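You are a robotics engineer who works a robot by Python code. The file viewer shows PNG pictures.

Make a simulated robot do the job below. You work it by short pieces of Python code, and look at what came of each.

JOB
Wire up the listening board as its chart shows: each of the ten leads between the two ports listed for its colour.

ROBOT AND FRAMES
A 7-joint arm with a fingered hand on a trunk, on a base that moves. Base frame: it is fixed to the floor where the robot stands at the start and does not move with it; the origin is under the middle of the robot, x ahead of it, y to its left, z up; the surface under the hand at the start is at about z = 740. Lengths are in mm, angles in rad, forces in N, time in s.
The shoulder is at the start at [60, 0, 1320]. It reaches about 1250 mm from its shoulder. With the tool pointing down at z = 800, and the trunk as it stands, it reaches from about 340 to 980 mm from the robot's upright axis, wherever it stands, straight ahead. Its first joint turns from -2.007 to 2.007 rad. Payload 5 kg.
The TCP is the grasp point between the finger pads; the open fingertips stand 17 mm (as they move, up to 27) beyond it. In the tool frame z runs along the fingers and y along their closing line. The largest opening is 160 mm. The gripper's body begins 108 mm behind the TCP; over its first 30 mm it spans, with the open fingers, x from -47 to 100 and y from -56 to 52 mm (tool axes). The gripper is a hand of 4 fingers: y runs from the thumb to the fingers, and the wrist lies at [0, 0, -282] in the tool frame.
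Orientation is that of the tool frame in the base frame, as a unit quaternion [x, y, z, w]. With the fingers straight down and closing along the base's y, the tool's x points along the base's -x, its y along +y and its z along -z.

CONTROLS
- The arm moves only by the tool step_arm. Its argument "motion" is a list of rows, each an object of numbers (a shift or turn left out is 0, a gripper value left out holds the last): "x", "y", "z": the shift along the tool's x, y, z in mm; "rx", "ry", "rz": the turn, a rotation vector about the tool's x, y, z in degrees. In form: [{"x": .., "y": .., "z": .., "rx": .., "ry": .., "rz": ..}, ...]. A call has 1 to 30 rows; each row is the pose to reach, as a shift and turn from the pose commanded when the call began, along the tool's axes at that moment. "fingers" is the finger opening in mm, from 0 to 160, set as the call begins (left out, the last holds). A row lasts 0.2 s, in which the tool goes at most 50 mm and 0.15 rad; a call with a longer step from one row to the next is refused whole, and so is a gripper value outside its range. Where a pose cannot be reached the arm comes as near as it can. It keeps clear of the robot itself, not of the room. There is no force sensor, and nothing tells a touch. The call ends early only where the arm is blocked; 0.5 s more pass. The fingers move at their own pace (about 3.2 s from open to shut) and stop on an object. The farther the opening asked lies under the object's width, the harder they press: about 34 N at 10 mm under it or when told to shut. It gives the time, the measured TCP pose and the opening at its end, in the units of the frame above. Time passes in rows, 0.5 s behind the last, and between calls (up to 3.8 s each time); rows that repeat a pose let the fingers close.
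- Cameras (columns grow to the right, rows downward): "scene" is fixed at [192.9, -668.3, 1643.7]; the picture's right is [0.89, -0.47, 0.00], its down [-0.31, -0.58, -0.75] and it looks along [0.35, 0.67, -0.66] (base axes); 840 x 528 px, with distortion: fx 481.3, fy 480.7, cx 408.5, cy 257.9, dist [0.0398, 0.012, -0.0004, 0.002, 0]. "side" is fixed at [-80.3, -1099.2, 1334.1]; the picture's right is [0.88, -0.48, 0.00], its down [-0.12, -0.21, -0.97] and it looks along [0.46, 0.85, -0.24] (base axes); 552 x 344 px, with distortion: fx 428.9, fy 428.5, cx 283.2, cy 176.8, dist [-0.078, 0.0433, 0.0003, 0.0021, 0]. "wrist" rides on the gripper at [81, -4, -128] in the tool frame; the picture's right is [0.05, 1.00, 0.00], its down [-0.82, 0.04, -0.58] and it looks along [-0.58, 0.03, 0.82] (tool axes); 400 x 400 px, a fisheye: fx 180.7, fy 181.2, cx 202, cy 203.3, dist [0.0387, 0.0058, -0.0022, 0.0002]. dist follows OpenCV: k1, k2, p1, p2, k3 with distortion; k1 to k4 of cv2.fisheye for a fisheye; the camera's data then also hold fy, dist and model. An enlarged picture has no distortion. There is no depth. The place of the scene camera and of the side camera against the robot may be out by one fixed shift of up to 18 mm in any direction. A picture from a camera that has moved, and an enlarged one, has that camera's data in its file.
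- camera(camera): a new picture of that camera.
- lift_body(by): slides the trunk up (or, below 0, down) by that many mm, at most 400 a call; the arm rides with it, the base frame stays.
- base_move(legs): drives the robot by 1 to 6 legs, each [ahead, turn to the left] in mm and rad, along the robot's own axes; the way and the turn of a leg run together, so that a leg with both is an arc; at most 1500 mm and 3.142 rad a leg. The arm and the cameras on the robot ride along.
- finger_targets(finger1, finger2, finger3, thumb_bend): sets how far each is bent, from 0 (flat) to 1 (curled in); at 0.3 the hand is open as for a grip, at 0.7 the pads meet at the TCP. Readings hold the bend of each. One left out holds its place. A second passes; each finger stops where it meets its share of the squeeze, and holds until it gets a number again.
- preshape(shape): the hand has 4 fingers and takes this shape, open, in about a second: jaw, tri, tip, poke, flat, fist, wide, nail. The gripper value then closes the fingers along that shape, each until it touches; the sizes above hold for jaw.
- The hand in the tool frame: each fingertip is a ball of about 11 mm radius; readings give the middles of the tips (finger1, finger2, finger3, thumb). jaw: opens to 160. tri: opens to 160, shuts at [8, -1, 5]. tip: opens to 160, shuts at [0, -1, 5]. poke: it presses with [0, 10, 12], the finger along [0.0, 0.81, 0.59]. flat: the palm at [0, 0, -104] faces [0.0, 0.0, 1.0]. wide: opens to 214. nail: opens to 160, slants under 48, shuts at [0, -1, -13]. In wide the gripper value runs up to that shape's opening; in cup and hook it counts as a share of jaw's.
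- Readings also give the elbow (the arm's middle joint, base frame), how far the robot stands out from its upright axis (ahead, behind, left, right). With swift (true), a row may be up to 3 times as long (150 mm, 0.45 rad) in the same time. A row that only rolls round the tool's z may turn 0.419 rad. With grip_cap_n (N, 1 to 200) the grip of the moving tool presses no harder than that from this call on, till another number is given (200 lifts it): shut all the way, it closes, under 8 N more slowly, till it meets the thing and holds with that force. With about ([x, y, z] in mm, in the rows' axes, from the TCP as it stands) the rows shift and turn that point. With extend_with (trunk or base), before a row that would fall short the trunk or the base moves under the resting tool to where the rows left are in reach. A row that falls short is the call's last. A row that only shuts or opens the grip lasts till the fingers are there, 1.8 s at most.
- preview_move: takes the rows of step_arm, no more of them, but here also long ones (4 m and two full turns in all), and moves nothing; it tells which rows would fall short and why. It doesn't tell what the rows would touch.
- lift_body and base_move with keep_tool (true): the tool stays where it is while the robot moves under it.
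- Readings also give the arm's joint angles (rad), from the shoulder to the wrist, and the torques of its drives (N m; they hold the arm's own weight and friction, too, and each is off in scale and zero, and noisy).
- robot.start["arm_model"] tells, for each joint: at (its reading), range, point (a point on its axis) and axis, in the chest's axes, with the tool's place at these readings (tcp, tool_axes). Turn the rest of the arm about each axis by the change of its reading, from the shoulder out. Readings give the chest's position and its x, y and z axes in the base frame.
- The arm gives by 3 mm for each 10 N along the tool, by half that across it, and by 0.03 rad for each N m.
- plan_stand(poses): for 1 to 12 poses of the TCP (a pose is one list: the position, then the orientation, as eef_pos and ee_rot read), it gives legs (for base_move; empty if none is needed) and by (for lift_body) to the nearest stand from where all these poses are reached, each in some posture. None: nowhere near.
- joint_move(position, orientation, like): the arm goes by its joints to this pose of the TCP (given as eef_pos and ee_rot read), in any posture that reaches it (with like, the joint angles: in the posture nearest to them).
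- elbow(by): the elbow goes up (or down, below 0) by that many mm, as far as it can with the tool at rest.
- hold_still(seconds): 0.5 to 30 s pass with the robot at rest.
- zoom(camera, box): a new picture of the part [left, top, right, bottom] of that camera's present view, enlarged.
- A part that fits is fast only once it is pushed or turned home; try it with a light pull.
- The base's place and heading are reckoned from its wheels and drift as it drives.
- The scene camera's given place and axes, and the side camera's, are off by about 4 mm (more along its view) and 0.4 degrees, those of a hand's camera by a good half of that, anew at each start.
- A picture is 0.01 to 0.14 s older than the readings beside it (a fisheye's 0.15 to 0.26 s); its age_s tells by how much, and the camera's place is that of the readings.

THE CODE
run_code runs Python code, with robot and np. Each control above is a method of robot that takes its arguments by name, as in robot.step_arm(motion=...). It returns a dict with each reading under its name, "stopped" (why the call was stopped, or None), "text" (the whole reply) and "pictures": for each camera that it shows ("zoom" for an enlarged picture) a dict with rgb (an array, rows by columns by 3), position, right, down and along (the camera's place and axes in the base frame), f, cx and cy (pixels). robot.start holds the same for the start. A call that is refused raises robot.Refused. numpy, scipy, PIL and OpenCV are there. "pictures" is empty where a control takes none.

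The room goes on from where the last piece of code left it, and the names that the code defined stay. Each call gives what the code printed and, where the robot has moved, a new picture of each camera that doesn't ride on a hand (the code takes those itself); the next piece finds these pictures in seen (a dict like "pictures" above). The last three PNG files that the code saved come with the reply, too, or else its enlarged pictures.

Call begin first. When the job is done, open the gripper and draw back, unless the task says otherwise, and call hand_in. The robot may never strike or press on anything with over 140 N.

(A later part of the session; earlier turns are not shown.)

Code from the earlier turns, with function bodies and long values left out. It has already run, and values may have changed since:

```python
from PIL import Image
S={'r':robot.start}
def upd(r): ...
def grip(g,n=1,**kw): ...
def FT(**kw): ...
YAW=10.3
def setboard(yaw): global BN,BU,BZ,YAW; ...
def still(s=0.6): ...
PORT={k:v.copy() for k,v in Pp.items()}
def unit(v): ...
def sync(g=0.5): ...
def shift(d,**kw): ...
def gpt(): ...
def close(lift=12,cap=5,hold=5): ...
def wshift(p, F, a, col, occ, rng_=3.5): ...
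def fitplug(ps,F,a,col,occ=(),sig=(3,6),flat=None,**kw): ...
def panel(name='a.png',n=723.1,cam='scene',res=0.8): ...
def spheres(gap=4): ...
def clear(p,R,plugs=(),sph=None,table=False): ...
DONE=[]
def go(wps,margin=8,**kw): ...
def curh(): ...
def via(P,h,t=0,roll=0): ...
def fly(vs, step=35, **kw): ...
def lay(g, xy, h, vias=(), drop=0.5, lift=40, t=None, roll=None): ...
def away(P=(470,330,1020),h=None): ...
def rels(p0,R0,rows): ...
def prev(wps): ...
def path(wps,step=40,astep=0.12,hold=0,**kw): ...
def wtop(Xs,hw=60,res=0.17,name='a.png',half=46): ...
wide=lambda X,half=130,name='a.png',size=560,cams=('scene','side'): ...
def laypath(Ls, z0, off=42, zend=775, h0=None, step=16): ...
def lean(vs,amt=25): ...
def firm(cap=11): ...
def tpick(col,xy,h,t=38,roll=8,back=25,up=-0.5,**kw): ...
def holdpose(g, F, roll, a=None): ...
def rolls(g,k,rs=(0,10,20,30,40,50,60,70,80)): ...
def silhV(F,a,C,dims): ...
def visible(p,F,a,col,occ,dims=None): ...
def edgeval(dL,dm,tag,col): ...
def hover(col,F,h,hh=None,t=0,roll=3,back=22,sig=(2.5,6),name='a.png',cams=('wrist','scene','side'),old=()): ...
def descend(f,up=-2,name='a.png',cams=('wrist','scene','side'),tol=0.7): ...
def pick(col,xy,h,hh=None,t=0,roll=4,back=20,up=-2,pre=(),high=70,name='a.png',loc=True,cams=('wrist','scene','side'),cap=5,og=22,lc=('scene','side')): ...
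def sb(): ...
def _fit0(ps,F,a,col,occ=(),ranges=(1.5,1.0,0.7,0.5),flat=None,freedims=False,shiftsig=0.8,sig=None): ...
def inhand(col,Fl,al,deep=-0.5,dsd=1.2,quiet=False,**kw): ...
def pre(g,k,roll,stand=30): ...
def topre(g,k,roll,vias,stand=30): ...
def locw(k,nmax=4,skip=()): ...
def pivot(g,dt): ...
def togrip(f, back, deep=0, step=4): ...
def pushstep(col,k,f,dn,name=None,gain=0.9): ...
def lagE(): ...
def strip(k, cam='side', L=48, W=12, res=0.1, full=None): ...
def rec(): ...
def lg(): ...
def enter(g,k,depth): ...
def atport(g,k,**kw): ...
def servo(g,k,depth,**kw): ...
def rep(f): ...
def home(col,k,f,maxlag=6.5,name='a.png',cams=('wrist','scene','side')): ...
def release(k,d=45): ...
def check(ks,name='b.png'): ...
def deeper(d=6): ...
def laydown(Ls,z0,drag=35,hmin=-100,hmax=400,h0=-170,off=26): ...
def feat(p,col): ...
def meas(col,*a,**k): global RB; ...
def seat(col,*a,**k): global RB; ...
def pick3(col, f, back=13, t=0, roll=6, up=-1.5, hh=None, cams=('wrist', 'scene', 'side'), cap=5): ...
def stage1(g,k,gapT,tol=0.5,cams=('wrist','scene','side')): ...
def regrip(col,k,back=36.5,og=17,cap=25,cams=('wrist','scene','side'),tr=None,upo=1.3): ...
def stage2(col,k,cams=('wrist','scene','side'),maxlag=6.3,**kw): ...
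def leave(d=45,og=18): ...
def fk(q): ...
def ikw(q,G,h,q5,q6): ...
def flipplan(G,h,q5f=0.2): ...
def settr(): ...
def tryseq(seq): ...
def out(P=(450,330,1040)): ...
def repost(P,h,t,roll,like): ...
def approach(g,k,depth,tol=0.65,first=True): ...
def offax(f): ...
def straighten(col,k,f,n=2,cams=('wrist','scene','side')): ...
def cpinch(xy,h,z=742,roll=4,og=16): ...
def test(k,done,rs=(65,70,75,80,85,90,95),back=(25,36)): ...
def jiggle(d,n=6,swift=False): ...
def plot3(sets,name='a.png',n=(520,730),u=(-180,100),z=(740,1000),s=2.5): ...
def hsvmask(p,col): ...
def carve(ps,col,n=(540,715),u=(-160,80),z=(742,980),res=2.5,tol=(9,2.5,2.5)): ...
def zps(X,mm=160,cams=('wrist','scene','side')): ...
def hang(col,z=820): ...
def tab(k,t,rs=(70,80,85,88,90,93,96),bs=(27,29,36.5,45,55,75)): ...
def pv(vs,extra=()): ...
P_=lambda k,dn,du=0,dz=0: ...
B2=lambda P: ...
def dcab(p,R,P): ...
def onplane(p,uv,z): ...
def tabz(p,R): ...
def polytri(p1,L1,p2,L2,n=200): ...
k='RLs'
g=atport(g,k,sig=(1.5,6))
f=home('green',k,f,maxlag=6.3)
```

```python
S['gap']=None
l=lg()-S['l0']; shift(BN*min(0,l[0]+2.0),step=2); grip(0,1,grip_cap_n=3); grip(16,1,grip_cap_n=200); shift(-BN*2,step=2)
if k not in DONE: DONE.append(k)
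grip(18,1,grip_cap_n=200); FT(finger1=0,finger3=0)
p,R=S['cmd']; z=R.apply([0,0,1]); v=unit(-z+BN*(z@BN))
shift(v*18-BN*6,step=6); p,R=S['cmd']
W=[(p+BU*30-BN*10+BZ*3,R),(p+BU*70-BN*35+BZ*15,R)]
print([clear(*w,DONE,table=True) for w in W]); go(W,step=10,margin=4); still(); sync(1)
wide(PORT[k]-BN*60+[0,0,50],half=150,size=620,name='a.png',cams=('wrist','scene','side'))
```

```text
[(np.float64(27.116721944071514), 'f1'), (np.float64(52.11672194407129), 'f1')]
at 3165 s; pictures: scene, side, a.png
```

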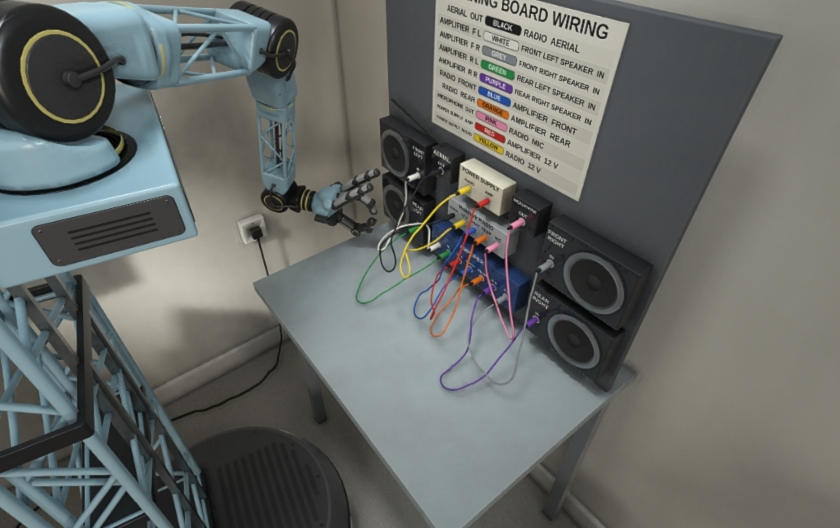

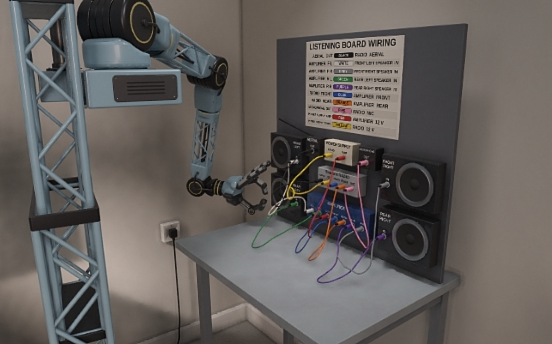

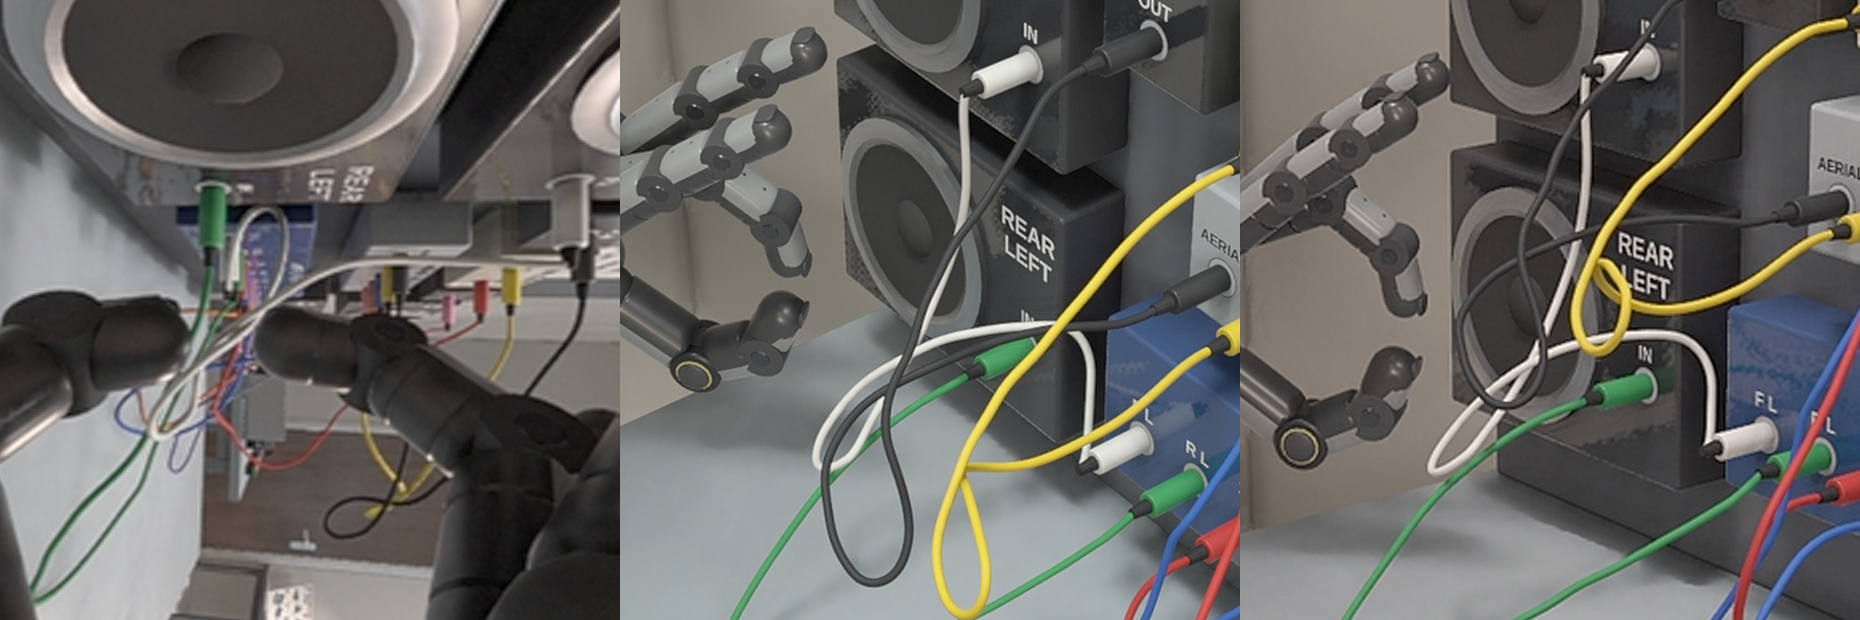

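```python
p0=gpt(); fly([via(p0+[-60,15,80],YAW,30,65),via((420,350,1100),0,10,10)],step=25); upd(robot.hold_still(seconds=5)); sync(1)
print(len(DONE),sorted(DONE)==sorted(PORT))
check(['RLs','aRL','FLs','aFL','aer','rAer'],'a.png')
check(['psR','r12','psA','a12','rF','aF'],'b.png')
check(['rR','aR','mic','rMic','aRR','RRs','aFR','FRs'],'c.png')
```

```text
20 True
at 3174 s; pictures: scene, side, a.png, b.png, c.png
```

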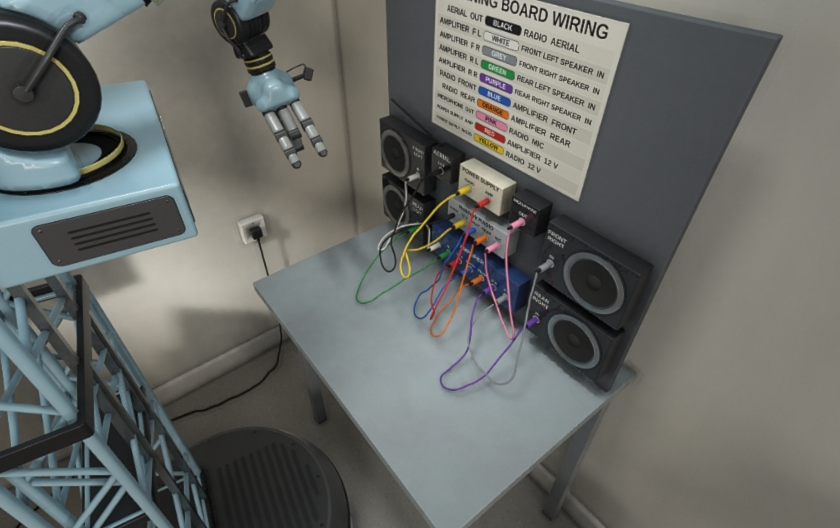

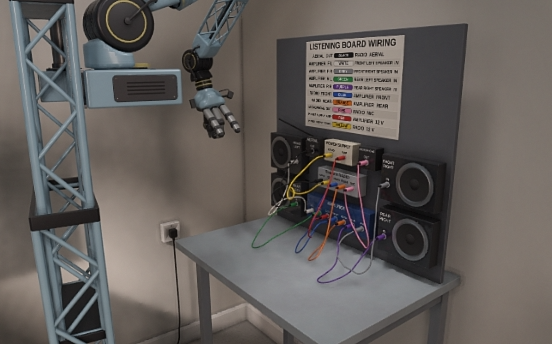

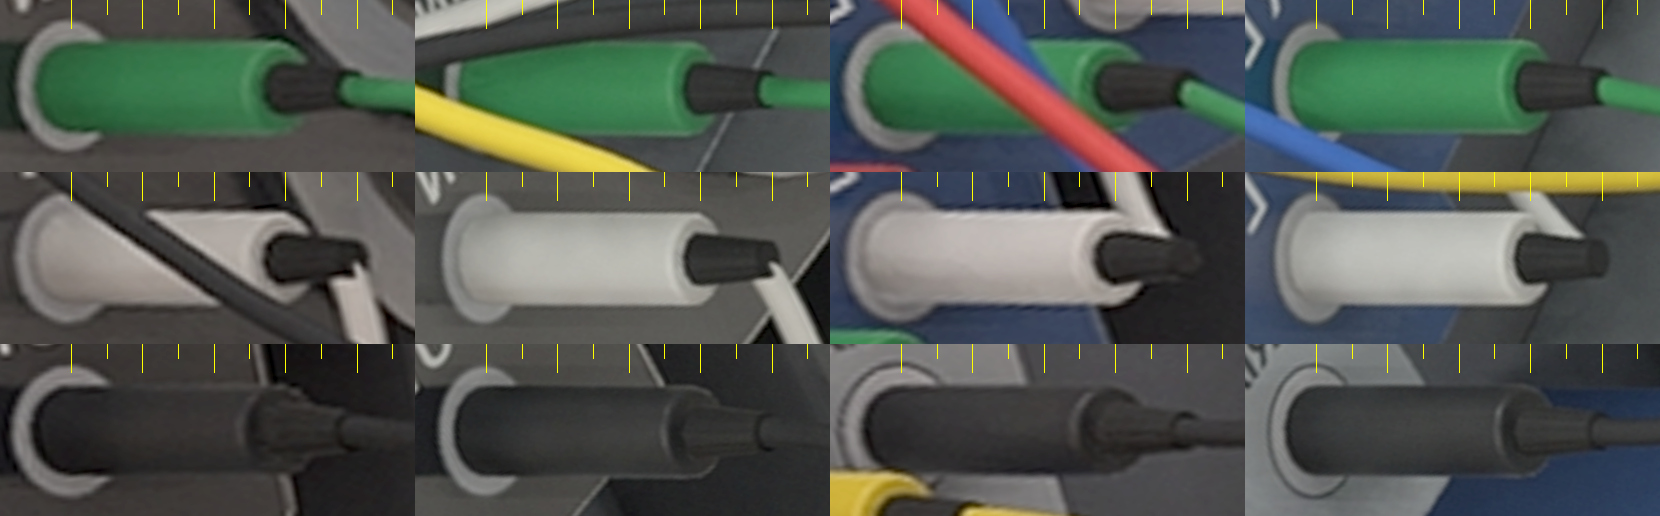

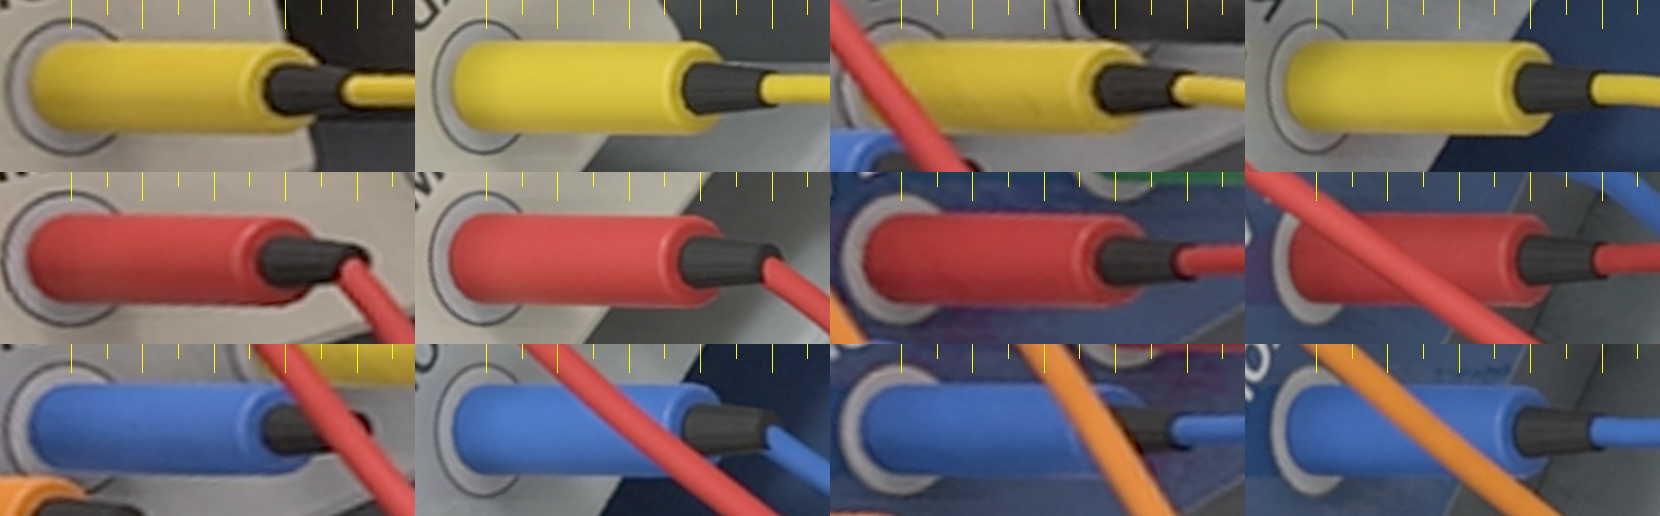

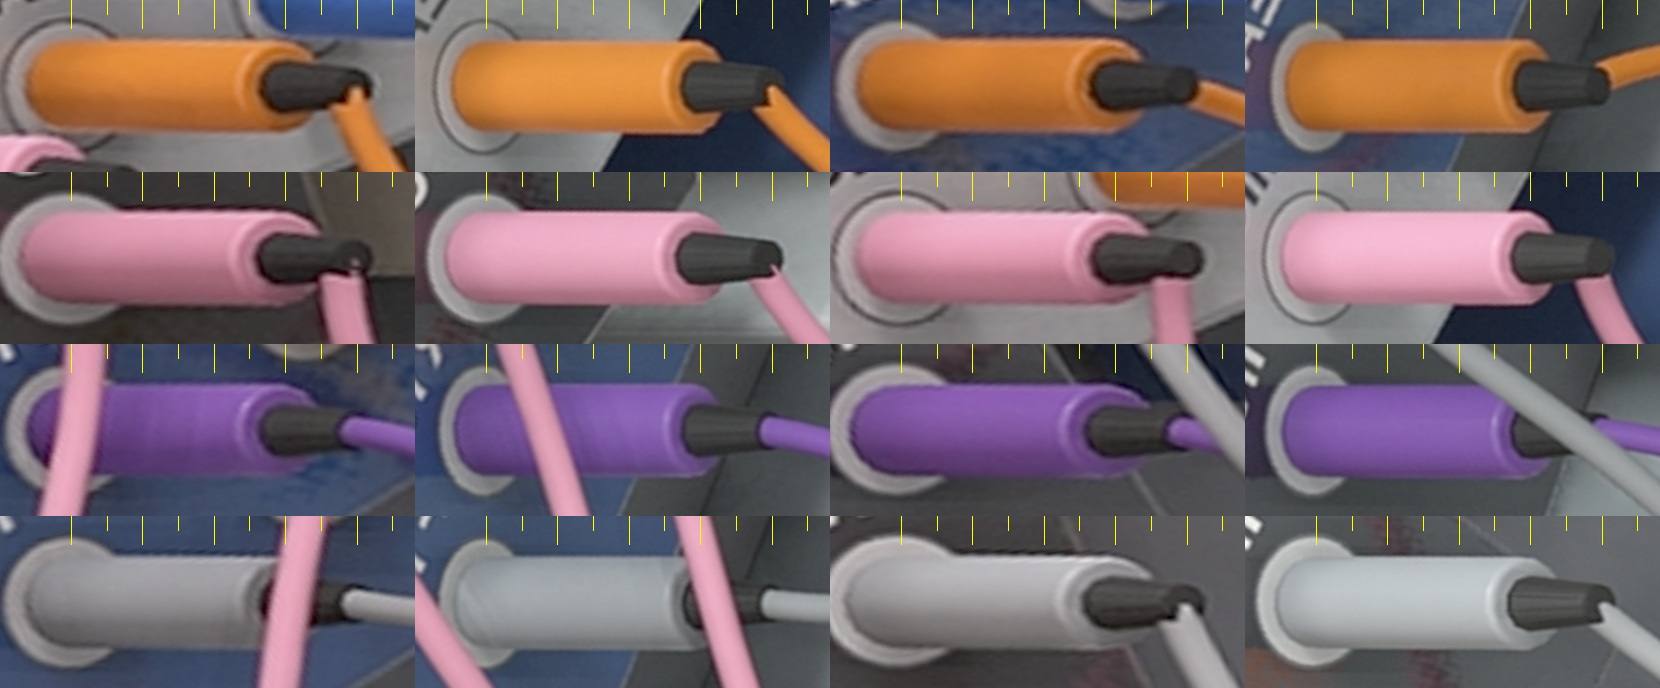

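```python
upd(robot.preshape(shape='jaw')); upd(robot.step_arm(motion=[{}],fingers=160,grip_cap_n=200)); upd(robot.hold_still(seconds=3))
def zz(cam,box,name,sc=1.6):
    p=robot.zoom(camera=cam,box=box)['pictures']['zoom']['rgb']; Image.fromarray(p).resize((int(p.shape[1]*sc),int(p.shape[0]*sc)),Image.LANCZOS).save(name)
zz('side',[270,30,440,140],'a.png',2)
zz('scene',[365,135,515,290],'b.png',1.8)
zz('scene',[440,190,610,345],'c.png',1.8)
print(S['r']['eef_pos'] if 'eef_pos' in S['r'] else list(S['r'].keys()))
```

```text
[422.7, 350.8, 1101.2]
at 3178 s; pictures: scene, side, a.png, b.png, c.png
```

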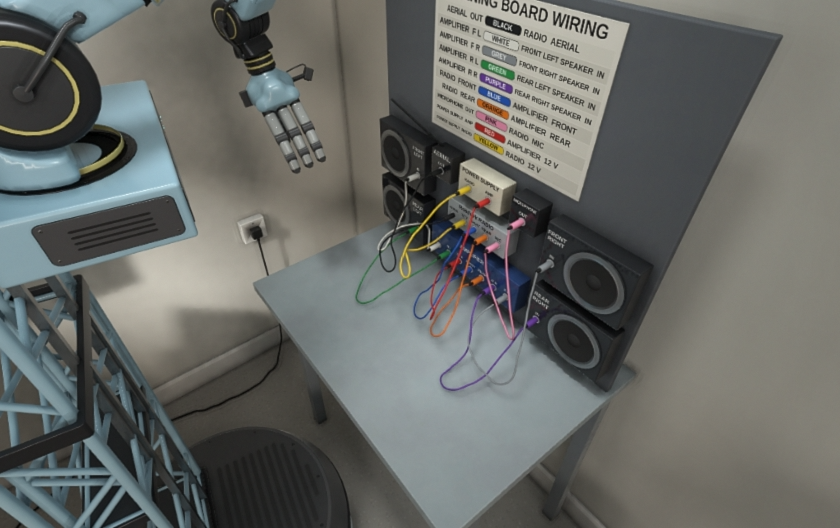

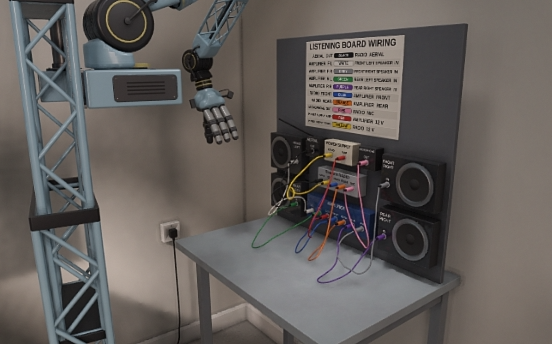

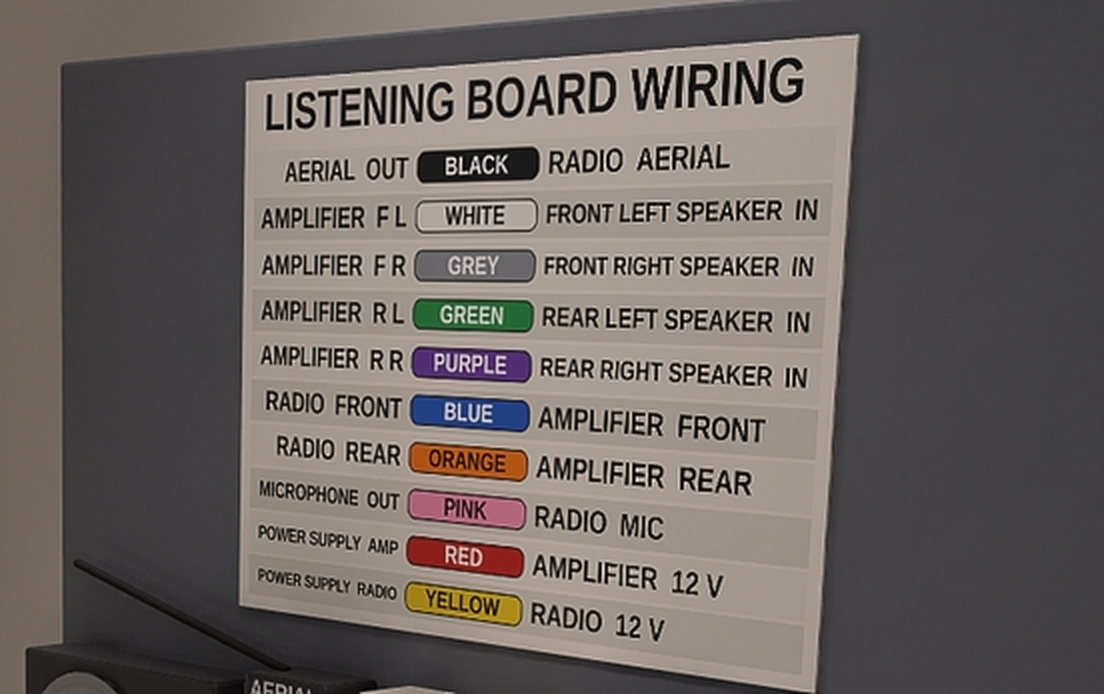

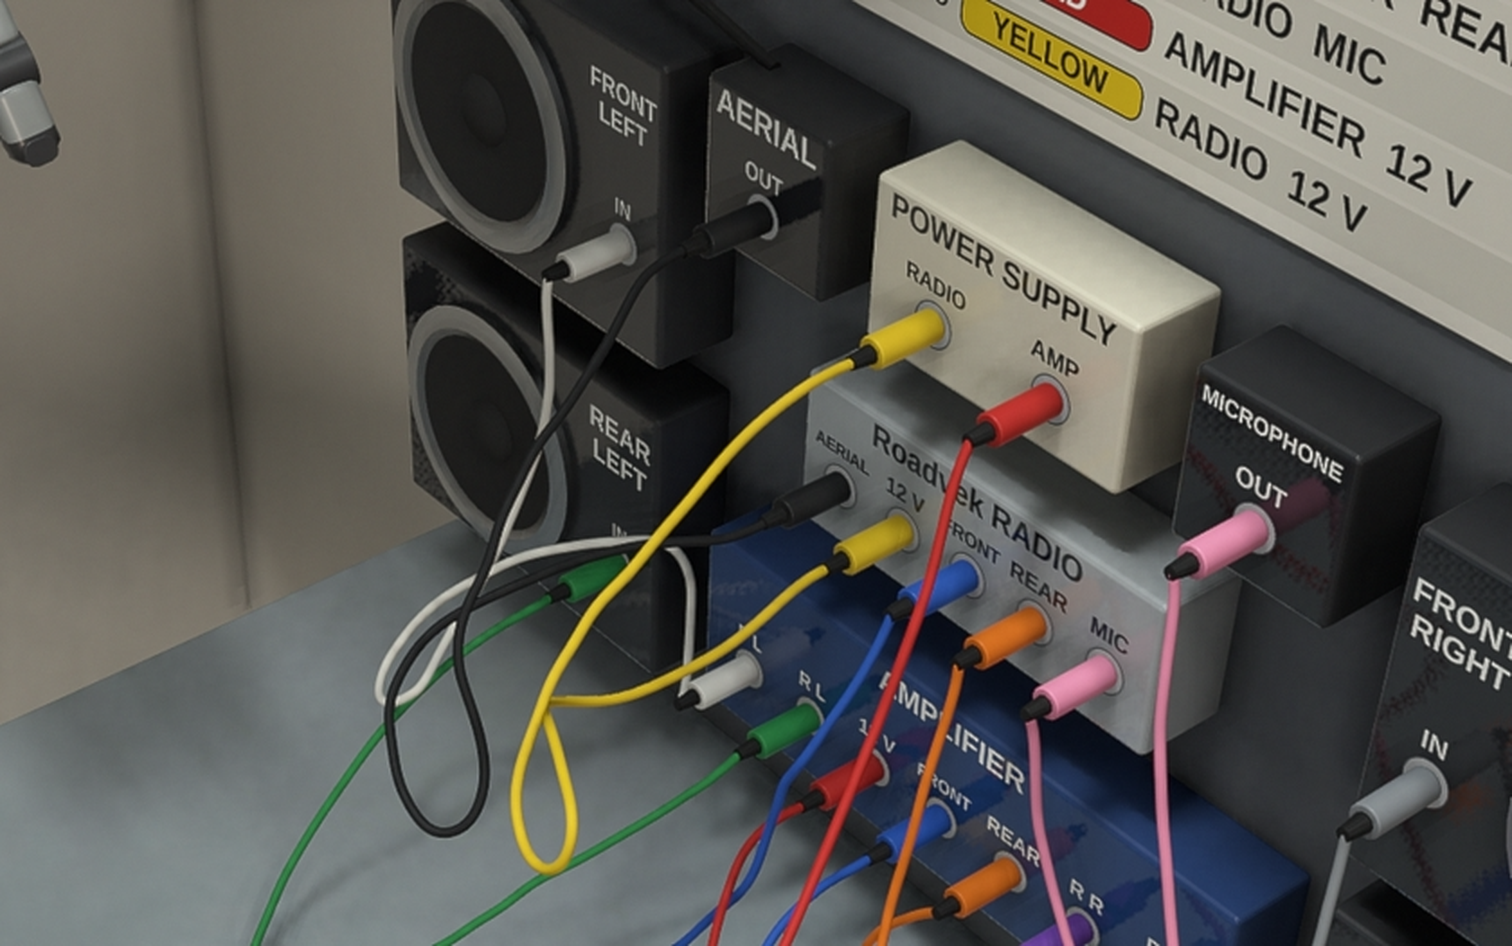

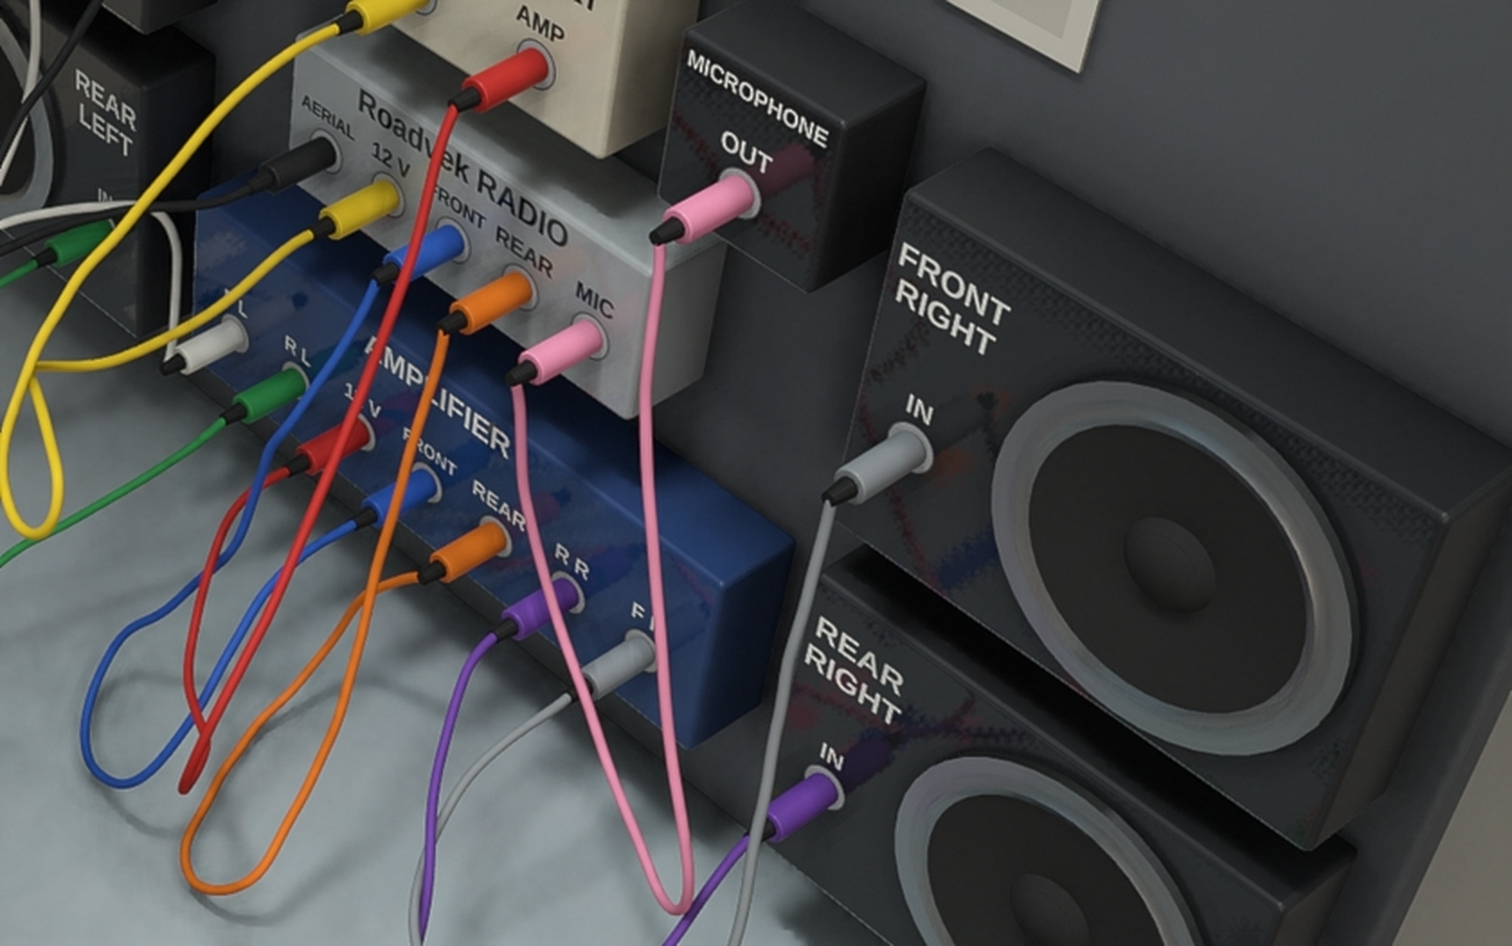

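Request:
hand_in()

```text
Handed in.
```

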